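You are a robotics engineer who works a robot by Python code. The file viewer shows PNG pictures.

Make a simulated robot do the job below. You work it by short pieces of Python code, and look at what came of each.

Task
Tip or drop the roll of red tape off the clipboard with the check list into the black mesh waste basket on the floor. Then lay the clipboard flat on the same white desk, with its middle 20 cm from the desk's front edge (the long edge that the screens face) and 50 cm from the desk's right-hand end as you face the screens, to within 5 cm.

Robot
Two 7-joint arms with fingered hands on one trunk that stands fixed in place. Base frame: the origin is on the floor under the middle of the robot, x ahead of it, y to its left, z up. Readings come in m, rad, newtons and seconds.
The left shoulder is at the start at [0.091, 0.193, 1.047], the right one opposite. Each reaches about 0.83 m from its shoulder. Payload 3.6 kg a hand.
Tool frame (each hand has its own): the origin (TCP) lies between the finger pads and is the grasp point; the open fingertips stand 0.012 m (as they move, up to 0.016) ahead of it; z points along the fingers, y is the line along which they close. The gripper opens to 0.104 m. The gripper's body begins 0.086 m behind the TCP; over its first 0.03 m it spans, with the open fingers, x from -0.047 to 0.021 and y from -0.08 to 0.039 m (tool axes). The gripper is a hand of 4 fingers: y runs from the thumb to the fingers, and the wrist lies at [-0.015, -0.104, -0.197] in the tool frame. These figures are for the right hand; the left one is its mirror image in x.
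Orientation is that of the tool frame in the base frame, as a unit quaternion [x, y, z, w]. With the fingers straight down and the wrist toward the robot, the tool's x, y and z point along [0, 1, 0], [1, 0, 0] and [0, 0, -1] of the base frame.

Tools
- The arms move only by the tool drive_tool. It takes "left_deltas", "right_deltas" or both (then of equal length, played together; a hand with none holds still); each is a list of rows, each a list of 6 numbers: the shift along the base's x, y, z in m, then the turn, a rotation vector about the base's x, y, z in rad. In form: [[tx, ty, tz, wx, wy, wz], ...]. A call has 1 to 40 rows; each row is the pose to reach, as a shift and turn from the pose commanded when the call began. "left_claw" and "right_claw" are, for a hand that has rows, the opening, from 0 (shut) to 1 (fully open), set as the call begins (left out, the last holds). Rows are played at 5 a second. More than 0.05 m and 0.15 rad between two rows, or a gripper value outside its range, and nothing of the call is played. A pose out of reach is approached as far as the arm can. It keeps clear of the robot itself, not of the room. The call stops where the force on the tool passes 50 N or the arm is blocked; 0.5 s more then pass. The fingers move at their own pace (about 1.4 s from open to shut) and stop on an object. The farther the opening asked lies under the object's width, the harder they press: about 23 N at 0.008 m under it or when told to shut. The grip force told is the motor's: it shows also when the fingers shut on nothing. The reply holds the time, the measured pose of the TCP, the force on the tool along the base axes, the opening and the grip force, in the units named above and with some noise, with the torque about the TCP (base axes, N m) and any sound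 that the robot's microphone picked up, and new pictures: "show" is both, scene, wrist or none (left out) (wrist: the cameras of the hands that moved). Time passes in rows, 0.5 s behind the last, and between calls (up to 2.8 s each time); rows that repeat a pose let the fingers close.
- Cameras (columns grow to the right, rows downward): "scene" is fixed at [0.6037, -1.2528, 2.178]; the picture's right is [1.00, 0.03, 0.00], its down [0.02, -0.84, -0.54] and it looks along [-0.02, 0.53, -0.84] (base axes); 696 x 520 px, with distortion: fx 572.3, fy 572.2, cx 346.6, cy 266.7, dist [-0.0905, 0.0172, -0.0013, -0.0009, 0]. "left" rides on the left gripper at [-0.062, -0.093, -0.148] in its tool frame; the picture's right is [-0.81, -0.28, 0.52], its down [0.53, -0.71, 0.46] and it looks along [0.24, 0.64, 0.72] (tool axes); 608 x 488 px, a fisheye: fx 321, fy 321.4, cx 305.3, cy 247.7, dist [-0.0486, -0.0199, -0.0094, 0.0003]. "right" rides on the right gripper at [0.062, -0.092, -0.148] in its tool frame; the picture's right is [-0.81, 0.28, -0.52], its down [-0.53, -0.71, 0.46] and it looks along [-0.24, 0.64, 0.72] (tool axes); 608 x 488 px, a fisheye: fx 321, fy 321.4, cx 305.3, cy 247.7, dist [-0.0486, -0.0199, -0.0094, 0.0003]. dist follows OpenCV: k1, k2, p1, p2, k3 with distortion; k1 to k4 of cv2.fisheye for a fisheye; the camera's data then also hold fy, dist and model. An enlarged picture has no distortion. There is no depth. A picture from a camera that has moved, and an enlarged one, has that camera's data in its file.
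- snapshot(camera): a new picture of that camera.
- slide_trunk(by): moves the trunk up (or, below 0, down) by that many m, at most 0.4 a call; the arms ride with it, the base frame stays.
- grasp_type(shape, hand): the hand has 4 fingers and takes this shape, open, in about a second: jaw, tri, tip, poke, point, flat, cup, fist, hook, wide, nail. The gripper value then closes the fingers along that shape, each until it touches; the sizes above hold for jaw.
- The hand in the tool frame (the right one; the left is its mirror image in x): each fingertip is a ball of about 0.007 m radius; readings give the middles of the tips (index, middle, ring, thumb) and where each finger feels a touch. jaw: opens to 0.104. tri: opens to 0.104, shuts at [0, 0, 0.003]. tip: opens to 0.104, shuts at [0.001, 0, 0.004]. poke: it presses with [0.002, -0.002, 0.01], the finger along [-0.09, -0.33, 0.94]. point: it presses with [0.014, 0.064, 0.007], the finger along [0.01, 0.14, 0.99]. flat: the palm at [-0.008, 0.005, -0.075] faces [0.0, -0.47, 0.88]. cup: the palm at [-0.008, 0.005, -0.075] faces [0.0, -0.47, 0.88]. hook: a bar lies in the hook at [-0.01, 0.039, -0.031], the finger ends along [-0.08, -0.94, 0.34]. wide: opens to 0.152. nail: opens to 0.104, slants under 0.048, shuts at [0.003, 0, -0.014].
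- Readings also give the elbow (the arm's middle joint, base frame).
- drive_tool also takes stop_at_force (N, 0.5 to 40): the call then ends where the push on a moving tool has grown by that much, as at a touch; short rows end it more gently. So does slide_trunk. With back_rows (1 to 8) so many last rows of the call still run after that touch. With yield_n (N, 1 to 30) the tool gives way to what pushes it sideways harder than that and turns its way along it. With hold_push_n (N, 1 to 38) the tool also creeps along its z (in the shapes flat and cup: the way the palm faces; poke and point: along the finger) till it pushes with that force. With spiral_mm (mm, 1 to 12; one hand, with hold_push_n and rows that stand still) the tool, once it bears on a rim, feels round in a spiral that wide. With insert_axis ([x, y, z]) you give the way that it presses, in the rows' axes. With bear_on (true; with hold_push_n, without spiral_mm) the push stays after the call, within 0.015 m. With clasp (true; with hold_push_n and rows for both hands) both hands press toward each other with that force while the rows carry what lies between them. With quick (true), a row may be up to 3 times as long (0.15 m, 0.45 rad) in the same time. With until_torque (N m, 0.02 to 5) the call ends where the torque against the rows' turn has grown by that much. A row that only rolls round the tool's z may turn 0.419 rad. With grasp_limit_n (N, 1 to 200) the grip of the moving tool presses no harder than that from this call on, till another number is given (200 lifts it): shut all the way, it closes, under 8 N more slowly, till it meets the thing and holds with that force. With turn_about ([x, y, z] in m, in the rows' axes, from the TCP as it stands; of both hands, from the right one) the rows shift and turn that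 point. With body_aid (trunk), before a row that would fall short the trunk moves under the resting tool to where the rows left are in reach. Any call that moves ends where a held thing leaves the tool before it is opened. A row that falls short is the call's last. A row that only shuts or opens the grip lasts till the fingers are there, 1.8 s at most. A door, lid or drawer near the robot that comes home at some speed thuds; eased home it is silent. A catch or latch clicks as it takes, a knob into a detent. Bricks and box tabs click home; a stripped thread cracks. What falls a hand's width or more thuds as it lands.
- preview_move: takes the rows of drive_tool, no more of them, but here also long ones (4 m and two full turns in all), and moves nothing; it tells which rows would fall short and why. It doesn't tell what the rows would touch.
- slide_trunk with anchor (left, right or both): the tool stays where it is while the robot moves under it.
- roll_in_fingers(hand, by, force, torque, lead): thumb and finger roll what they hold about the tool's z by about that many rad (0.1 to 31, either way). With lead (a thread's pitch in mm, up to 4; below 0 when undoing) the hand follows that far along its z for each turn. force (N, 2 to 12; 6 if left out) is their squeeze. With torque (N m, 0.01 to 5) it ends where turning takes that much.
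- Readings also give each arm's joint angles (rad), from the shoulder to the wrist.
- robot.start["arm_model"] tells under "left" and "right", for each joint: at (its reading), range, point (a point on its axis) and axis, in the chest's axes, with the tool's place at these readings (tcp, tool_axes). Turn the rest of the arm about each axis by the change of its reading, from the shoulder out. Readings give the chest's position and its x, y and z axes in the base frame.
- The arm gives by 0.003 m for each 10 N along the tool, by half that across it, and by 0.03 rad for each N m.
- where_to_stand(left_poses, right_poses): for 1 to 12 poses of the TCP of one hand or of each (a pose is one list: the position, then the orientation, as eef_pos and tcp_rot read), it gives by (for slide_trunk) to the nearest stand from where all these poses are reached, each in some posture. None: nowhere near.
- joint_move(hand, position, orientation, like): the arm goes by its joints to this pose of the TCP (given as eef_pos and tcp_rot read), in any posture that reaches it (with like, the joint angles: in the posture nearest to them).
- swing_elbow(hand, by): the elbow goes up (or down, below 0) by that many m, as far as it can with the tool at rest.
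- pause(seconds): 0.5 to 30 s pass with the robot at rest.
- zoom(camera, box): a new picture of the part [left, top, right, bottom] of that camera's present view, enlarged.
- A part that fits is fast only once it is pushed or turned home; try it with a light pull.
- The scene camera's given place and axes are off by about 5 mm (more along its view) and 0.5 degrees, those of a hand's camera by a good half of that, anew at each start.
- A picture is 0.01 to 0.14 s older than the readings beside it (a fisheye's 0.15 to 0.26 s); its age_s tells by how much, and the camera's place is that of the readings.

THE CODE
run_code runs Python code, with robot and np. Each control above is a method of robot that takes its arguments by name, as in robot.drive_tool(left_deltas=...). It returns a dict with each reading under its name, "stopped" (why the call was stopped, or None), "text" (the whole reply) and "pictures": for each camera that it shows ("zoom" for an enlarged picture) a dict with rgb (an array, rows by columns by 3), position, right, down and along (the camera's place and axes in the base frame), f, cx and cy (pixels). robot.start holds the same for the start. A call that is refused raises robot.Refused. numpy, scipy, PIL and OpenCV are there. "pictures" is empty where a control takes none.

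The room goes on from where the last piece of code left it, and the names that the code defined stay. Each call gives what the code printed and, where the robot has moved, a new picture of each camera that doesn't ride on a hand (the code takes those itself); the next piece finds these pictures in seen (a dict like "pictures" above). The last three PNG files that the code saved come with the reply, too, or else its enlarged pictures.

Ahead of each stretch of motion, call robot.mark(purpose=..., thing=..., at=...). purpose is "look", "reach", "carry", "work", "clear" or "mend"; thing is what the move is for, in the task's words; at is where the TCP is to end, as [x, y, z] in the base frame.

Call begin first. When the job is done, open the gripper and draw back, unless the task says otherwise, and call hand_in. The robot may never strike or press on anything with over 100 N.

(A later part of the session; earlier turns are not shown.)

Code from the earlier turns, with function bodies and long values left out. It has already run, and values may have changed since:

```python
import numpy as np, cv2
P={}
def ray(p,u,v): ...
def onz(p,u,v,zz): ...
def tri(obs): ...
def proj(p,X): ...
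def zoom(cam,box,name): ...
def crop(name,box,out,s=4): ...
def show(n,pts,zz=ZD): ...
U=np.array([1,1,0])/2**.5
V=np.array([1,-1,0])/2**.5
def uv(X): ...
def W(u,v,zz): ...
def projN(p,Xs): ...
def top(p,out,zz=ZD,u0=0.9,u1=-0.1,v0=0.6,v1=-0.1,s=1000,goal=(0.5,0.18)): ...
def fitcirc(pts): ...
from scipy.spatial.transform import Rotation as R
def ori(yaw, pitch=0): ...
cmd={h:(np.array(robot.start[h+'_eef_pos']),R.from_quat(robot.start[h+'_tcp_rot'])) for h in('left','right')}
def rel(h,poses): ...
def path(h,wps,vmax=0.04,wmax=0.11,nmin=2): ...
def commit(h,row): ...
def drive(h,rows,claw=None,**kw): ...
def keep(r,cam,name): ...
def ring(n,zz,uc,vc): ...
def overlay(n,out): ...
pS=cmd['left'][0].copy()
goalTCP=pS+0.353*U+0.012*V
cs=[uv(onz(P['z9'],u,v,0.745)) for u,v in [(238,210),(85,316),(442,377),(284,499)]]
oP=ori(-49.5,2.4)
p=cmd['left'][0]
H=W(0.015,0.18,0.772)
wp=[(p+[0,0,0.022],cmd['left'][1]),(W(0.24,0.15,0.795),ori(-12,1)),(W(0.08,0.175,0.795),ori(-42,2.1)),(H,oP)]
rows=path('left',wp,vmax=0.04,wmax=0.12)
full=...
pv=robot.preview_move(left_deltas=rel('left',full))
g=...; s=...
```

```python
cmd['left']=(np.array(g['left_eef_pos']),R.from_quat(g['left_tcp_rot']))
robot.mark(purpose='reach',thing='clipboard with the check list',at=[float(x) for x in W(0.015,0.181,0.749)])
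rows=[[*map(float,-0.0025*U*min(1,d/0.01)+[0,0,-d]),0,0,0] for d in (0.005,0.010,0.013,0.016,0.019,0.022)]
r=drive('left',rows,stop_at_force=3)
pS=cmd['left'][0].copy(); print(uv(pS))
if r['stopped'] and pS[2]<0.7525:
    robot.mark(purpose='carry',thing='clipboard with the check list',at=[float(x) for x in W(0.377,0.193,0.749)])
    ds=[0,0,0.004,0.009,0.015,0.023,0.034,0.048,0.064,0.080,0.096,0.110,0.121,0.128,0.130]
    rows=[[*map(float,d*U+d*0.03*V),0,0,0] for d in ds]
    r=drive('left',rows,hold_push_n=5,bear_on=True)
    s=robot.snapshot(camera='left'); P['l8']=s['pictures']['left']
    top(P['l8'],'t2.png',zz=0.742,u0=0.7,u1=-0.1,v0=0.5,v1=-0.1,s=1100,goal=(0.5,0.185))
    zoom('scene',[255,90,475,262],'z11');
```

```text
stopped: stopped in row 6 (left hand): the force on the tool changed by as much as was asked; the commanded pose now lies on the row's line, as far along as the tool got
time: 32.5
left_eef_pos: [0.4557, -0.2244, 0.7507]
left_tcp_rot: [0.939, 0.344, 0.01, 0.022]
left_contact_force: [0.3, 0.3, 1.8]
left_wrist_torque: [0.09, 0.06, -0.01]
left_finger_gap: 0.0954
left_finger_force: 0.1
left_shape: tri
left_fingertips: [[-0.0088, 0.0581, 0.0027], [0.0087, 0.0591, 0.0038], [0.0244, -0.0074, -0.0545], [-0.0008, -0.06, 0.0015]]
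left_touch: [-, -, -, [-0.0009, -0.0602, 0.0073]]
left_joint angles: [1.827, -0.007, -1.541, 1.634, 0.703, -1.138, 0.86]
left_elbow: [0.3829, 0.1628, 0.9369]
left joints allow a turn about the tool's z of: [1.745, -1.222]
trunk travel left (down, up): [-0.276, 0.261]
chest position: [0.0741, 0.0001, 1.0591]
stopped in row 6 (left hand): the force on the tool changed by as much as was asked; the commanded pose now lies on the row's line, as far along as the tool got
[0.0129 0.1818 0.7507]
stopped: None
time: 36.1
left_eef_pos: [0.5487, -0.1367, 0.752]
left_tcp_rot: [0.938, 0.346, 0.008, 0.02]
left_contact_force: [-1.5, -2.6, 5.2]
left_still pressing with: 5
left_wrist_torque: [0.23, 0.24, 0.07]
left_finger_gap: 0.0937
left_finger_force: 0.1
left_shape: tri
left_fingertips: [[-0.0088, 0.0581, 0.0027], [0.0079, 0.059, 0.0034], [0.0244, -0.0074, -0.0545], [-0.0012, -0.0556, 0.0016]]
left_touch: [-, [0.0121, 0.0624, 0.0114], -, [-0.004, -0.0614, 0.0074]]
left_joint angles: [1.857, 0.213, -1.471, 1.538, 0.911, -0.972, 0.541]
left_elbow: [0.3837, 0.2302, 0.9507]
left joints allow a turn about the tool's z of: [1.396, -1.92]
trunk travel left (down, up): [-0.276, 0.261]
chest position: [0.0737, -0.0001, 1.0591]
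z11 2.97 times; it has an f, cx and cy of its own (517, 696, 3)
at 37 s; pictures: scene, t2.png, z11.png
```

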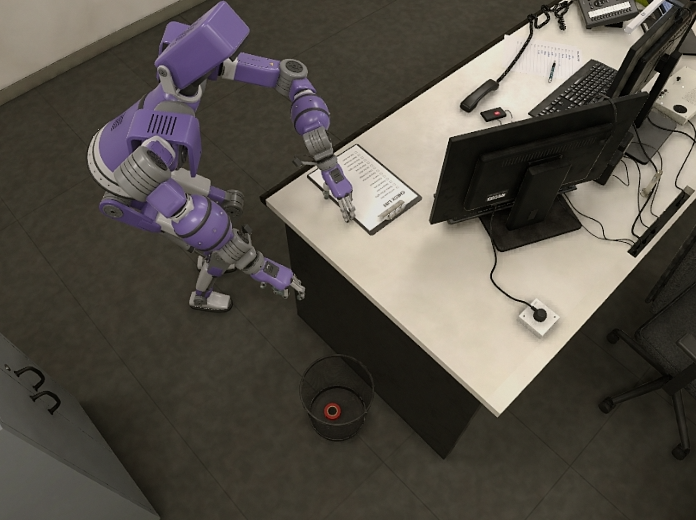

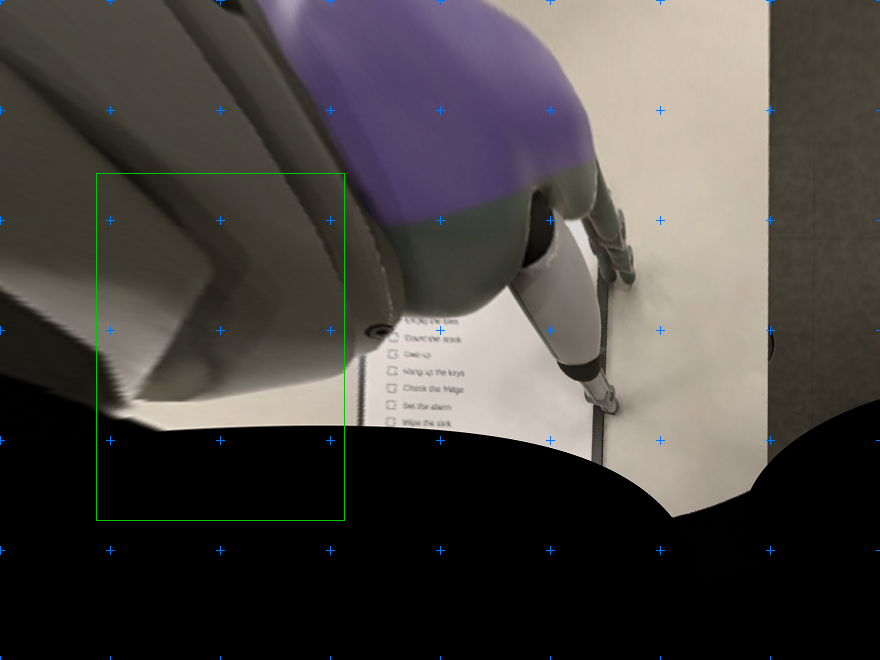

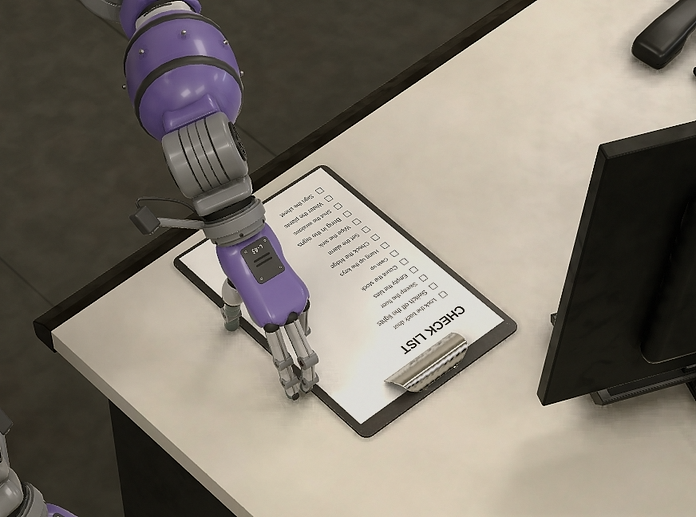

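```python
def board(n,pts):
    cs=np.array([uv(onz(P[n],u,v,0.744)) for u,v in pts]); 
    dc=uv(onz(P['z8'],52,229,0.740)); c=cs.mean(0)-dc
    print(cs[:,:2]-dc[:2],'middle',c[:2],'turn',np.degrees(np.arctan2((cs[2]+cs[3]-cs[0]-cs[1])[0],(cs[2]+cs[3]-cs[0]-cs[1])[1])))
    return c
c=board('z11',[(328,162),(171,262),(521,326),(365,440)])
print(uv(cmd['left'][0]))
for pt in [(636,0),(85,377)]: print(uv(onz(P['z2'],*pt,0.740)))
for pt in [(0,325),(290,130)]: print(uv(onz(P['z4'],*pt,0.740)))
print(uv(onz(P['scene'],497,414,0.740)), uv(onz(P['z8'],52,229,0.740)))
# keyboard corner
print(uv(tri([(P['zl1'],338,250),(P['zr1'],402,345)])[0]))
```

```text
[[0.3894 0.028 ]
 [0.1567 0.0179]
 [0.372  0.3465]
 [0.143  0.3381]] middle [0.2653 0.1826] turn -2.792361253782575
[0.1407 0.1855 0.752 ]
[ 0.3212 -0.0118  0.74  ]
[ 0.0374 -0.0129  0.74  ]
[ 0.6132 -0.0107  0.74  ]
[ 1.2219 -0.0033  0.74  ]
[-0.0113  0.9471  0.74  ] [ 0.0024 -0.0137  0.74  ]
[0.385  0.3583 0.7602]
at 37 s; pictures: none, as the robot has not moved
```

```python
p0,r0=cmd['left']
end=p0+0.235*U+0.004*V
robot.mark(purpose='carry',thing='clipboard with the check list',at=[float(x) for x in end])
rows=path('left',[(end,R.from_euler('z',2.3,degrees=True)*r0)],vmax=0.018)
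pv=robot.preview_move(left_deltas=rows); print(pv['text'].split('\n')[0])
r=drive('left',rows,hold_push_n=5)
s=robot.snapshot(camera='left'); P['l9']=s['pictures']['left']
top(P['l9'],'t2.png',zz=0.742,u0=0.8,u1=0.0,v0=0.5,v1=-0.1,s=1100,goal=(0.5,0.185))
zoom('scene',[300,70,500,230],'z12');
```

```text
every row is in reach
stopped: None
time: 41.0
left_eef_pos: [0.7191, 0.0261, 0.7514]
left_tcp_rot: [0.931, 0.364, 0.009, 0.018]
left_contact_force: [-2.2, -0.7, 4.8]
left_wrist_torque: [0.19, 0.24, 0.08]
left_finger_gap: 0.0919
left_finger_force: 0.0
left_shape: tri
left_fingertips: [[-0.0088, 0.0581, 0.0027], [0.0095, 0.0595, 0.0039], [0.0244, -0.0074, -0.0545], [-0.0008, -0.0555, 0.0009]]
left_touch: [-, [0.0133, 0.0609, 0.0107], -, [-0.0023, -0.0617, 0.0085]]
left_joint angles: [1.892, 0.23, -1.255, 0.778, 1.454, -0.887, -0.415]
left_elbow: [0.3913, 0.2366, 0.9636]
left joints allow a turn about the tool's z of: [0.175, -1.745]
trunk travel left (down, up): [-0.276, 0.261]
chest position: [0.0734, 0.0004, 1.059]
z12 3.17 times; it has an f, cx and cy of its own (517, 696, 3)
at 42 s; pictures: scene, t2.png, z12.png
```

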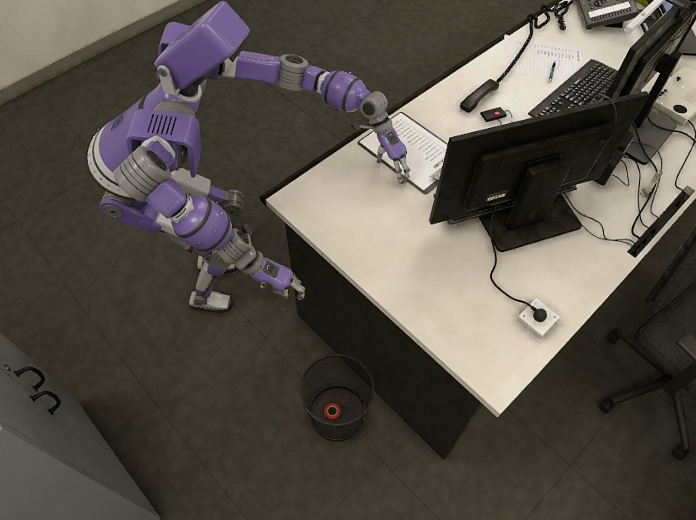

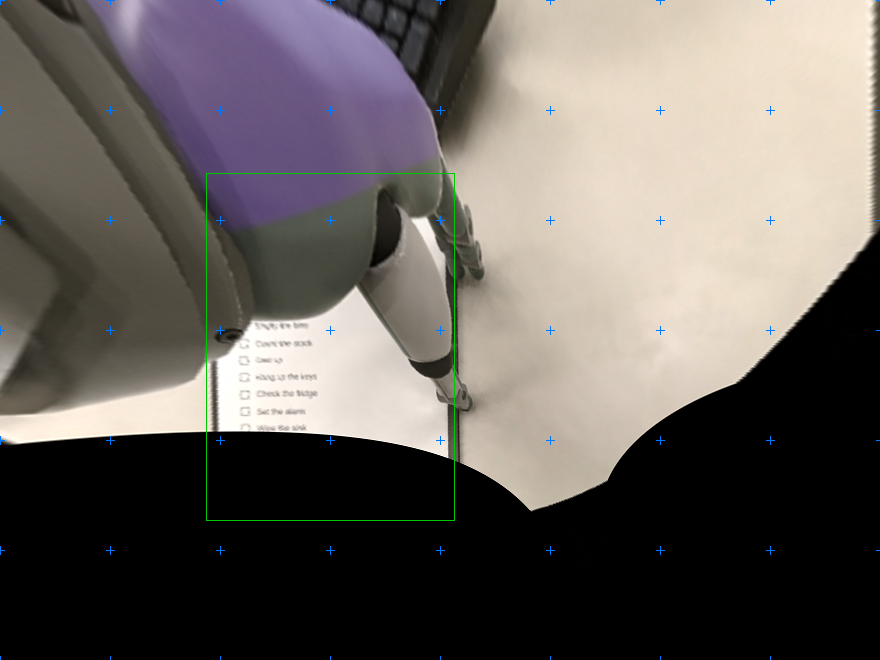

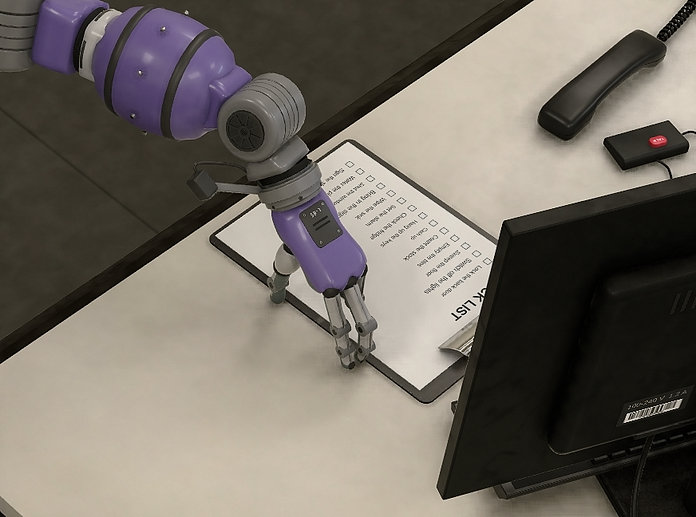

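```python
dc=uv(onz(P['z8'],52,229,0.740))
cs=np.array([uv(onz(P['z12'],u,v,0.744))-dc for u,v in [(350,137),(206,239),(426,406)]])
print(cs[:,:2],'middle',((cs[0]+cs[2])/2)[:2])
print('front white',[ (uv(onz(P['z12'],*q,0.740))-dc)[:2] for q in [(0,362),(536,0)]])
print('nosing',[ (uv(onz(P['z12'],*q,0.735))-dc)[:2] for q in [(0,340),(505,0)]])
```

```text
[[0.6124 0.0197]
 [0.384  0.022 ]
 [0.385  0.3435]] middle [0.4987 0.1816]
front white [array([ 0.1102, -0.0013]), array([0.9499, 0.0073])]
nosing [array([ 0.1323, -0.0279]), array([ 0.9281, -0.022 ])]
at 42 s; pictures: none, as the robot has not moved
```

```python
p0,r0=cmd['left']
wp=[(p0-0.008*U+[0,0,0.025],r0),([0.655,0.045,0.85],ori(-35,2)),([0.57,0.09,0.91],ori(-15,2))]
rows=path('left',wp,vmax=0.04)
pv=robot.preview_move(left_deltas=rows); print(pv['text'].split('\n')[0])
if pv['text'].startswith('every row'):
    robot.mark(purpose='clear',thing='clipboard with the check list',at=[0.57,0.09,0.91])
    r=drive('left',rows,claw=1.0)
    s=robot.snapshot(camera='left'); keep(s,'left','l10')
    s=robot.snapshot(camera='right'); P['r10']=s['pictures']['right']
    top(P['r10'],'t3.png',zz=0.742,goal=(0.5,0.185))
    zoom('scene',[300,70,500,230],'z13');
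```

```text
every row is in reach
stopped: None
time: 46.4
left_eef_pos: [0.5721, 0.092, 0.9072]
left_tcp_rot: [0.792, 0.61, 0.013, 0.016]
left_contact_force: [-0.6, -0.1, 0.0]
left_wrist_torque: [0.03, 0.01, 0.0]
left_finger_gap: 0.0991
left_finger_force: 0.0
left_shape: tri
left_fingertips: [[-0.0088, 0.0581, 0.0027], [0.0093, 0.0596, 0.0035], [0.0244, -0.0074, -0.0545], [-0.0006, -0.0594, 0.0016]]
left_joint angles: [2.089, 0.75, -1.269, 1.957, 1.042, -1.393, 0.918]
left_elbow: [0.3376, 0.3858, 1.0309]
left joints allow a turn about the tool's z of: [3.142, -2.793]
trunk travel left (down, up): [-0.276, 0.261]
chest position: [0.0746, 0.0002, 1.059]
z13 3.17 times; it has an f, cx and cy of its own (517, 696, 3)
at 46 s; pictures: scene, l10.png, t3.png, z13.png
```

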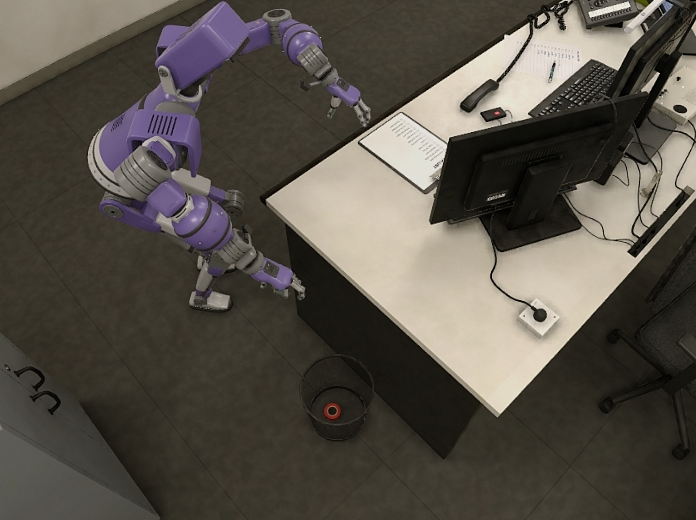

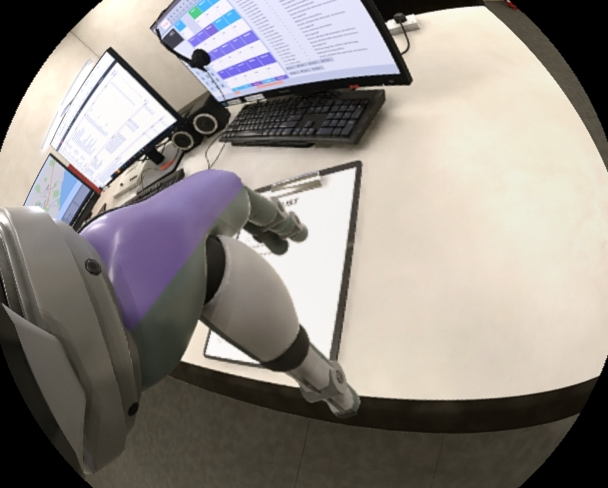

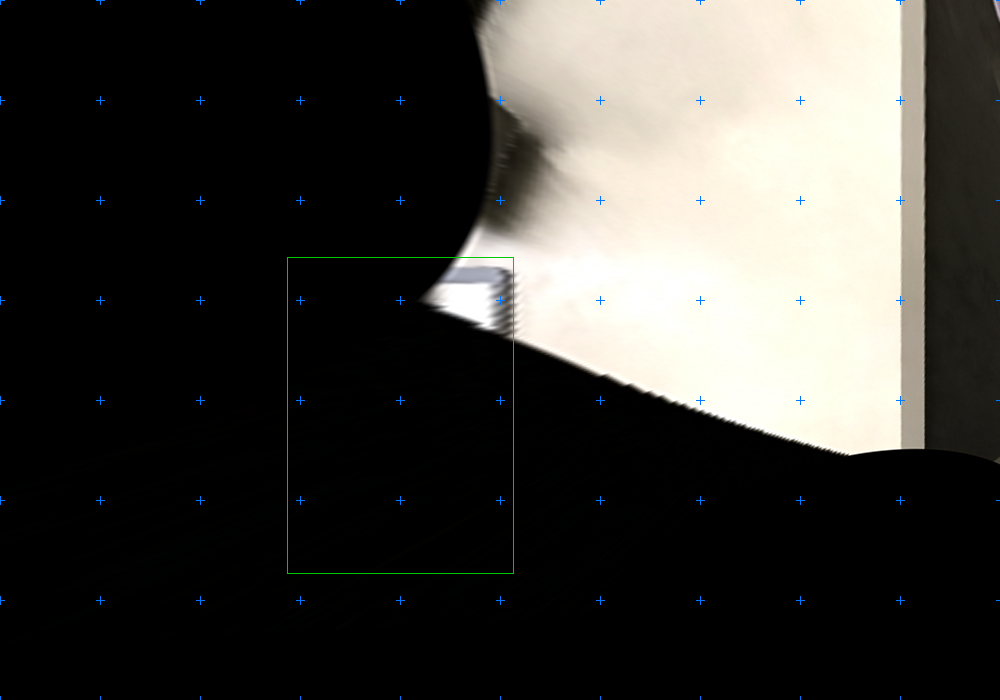

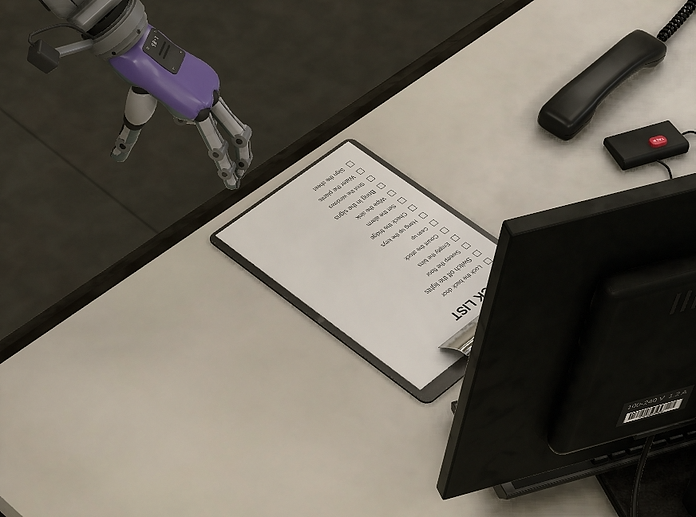

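```python
top(P['l10'],'t2.png',zz=0.742,goal=(0.5,0.18))
zoom('scene',[270,330,410,460],'zb4');
```

```text
zb4 3.90 times; it has an f, cx and cy of its own (517, 696, 3)
at 46 s; pictures: t2.png, zb4.png
```

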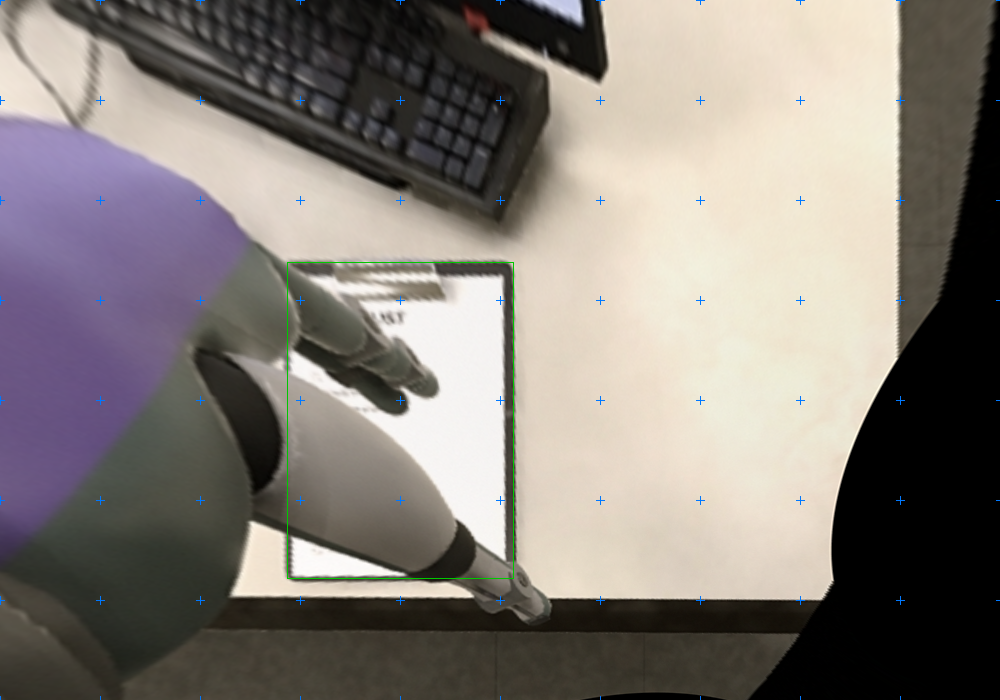

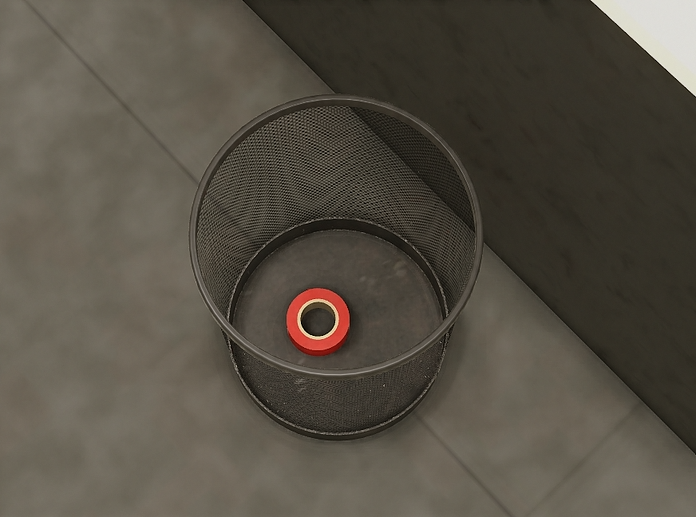

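Request:
hand_in()

```text
Handed in.
```

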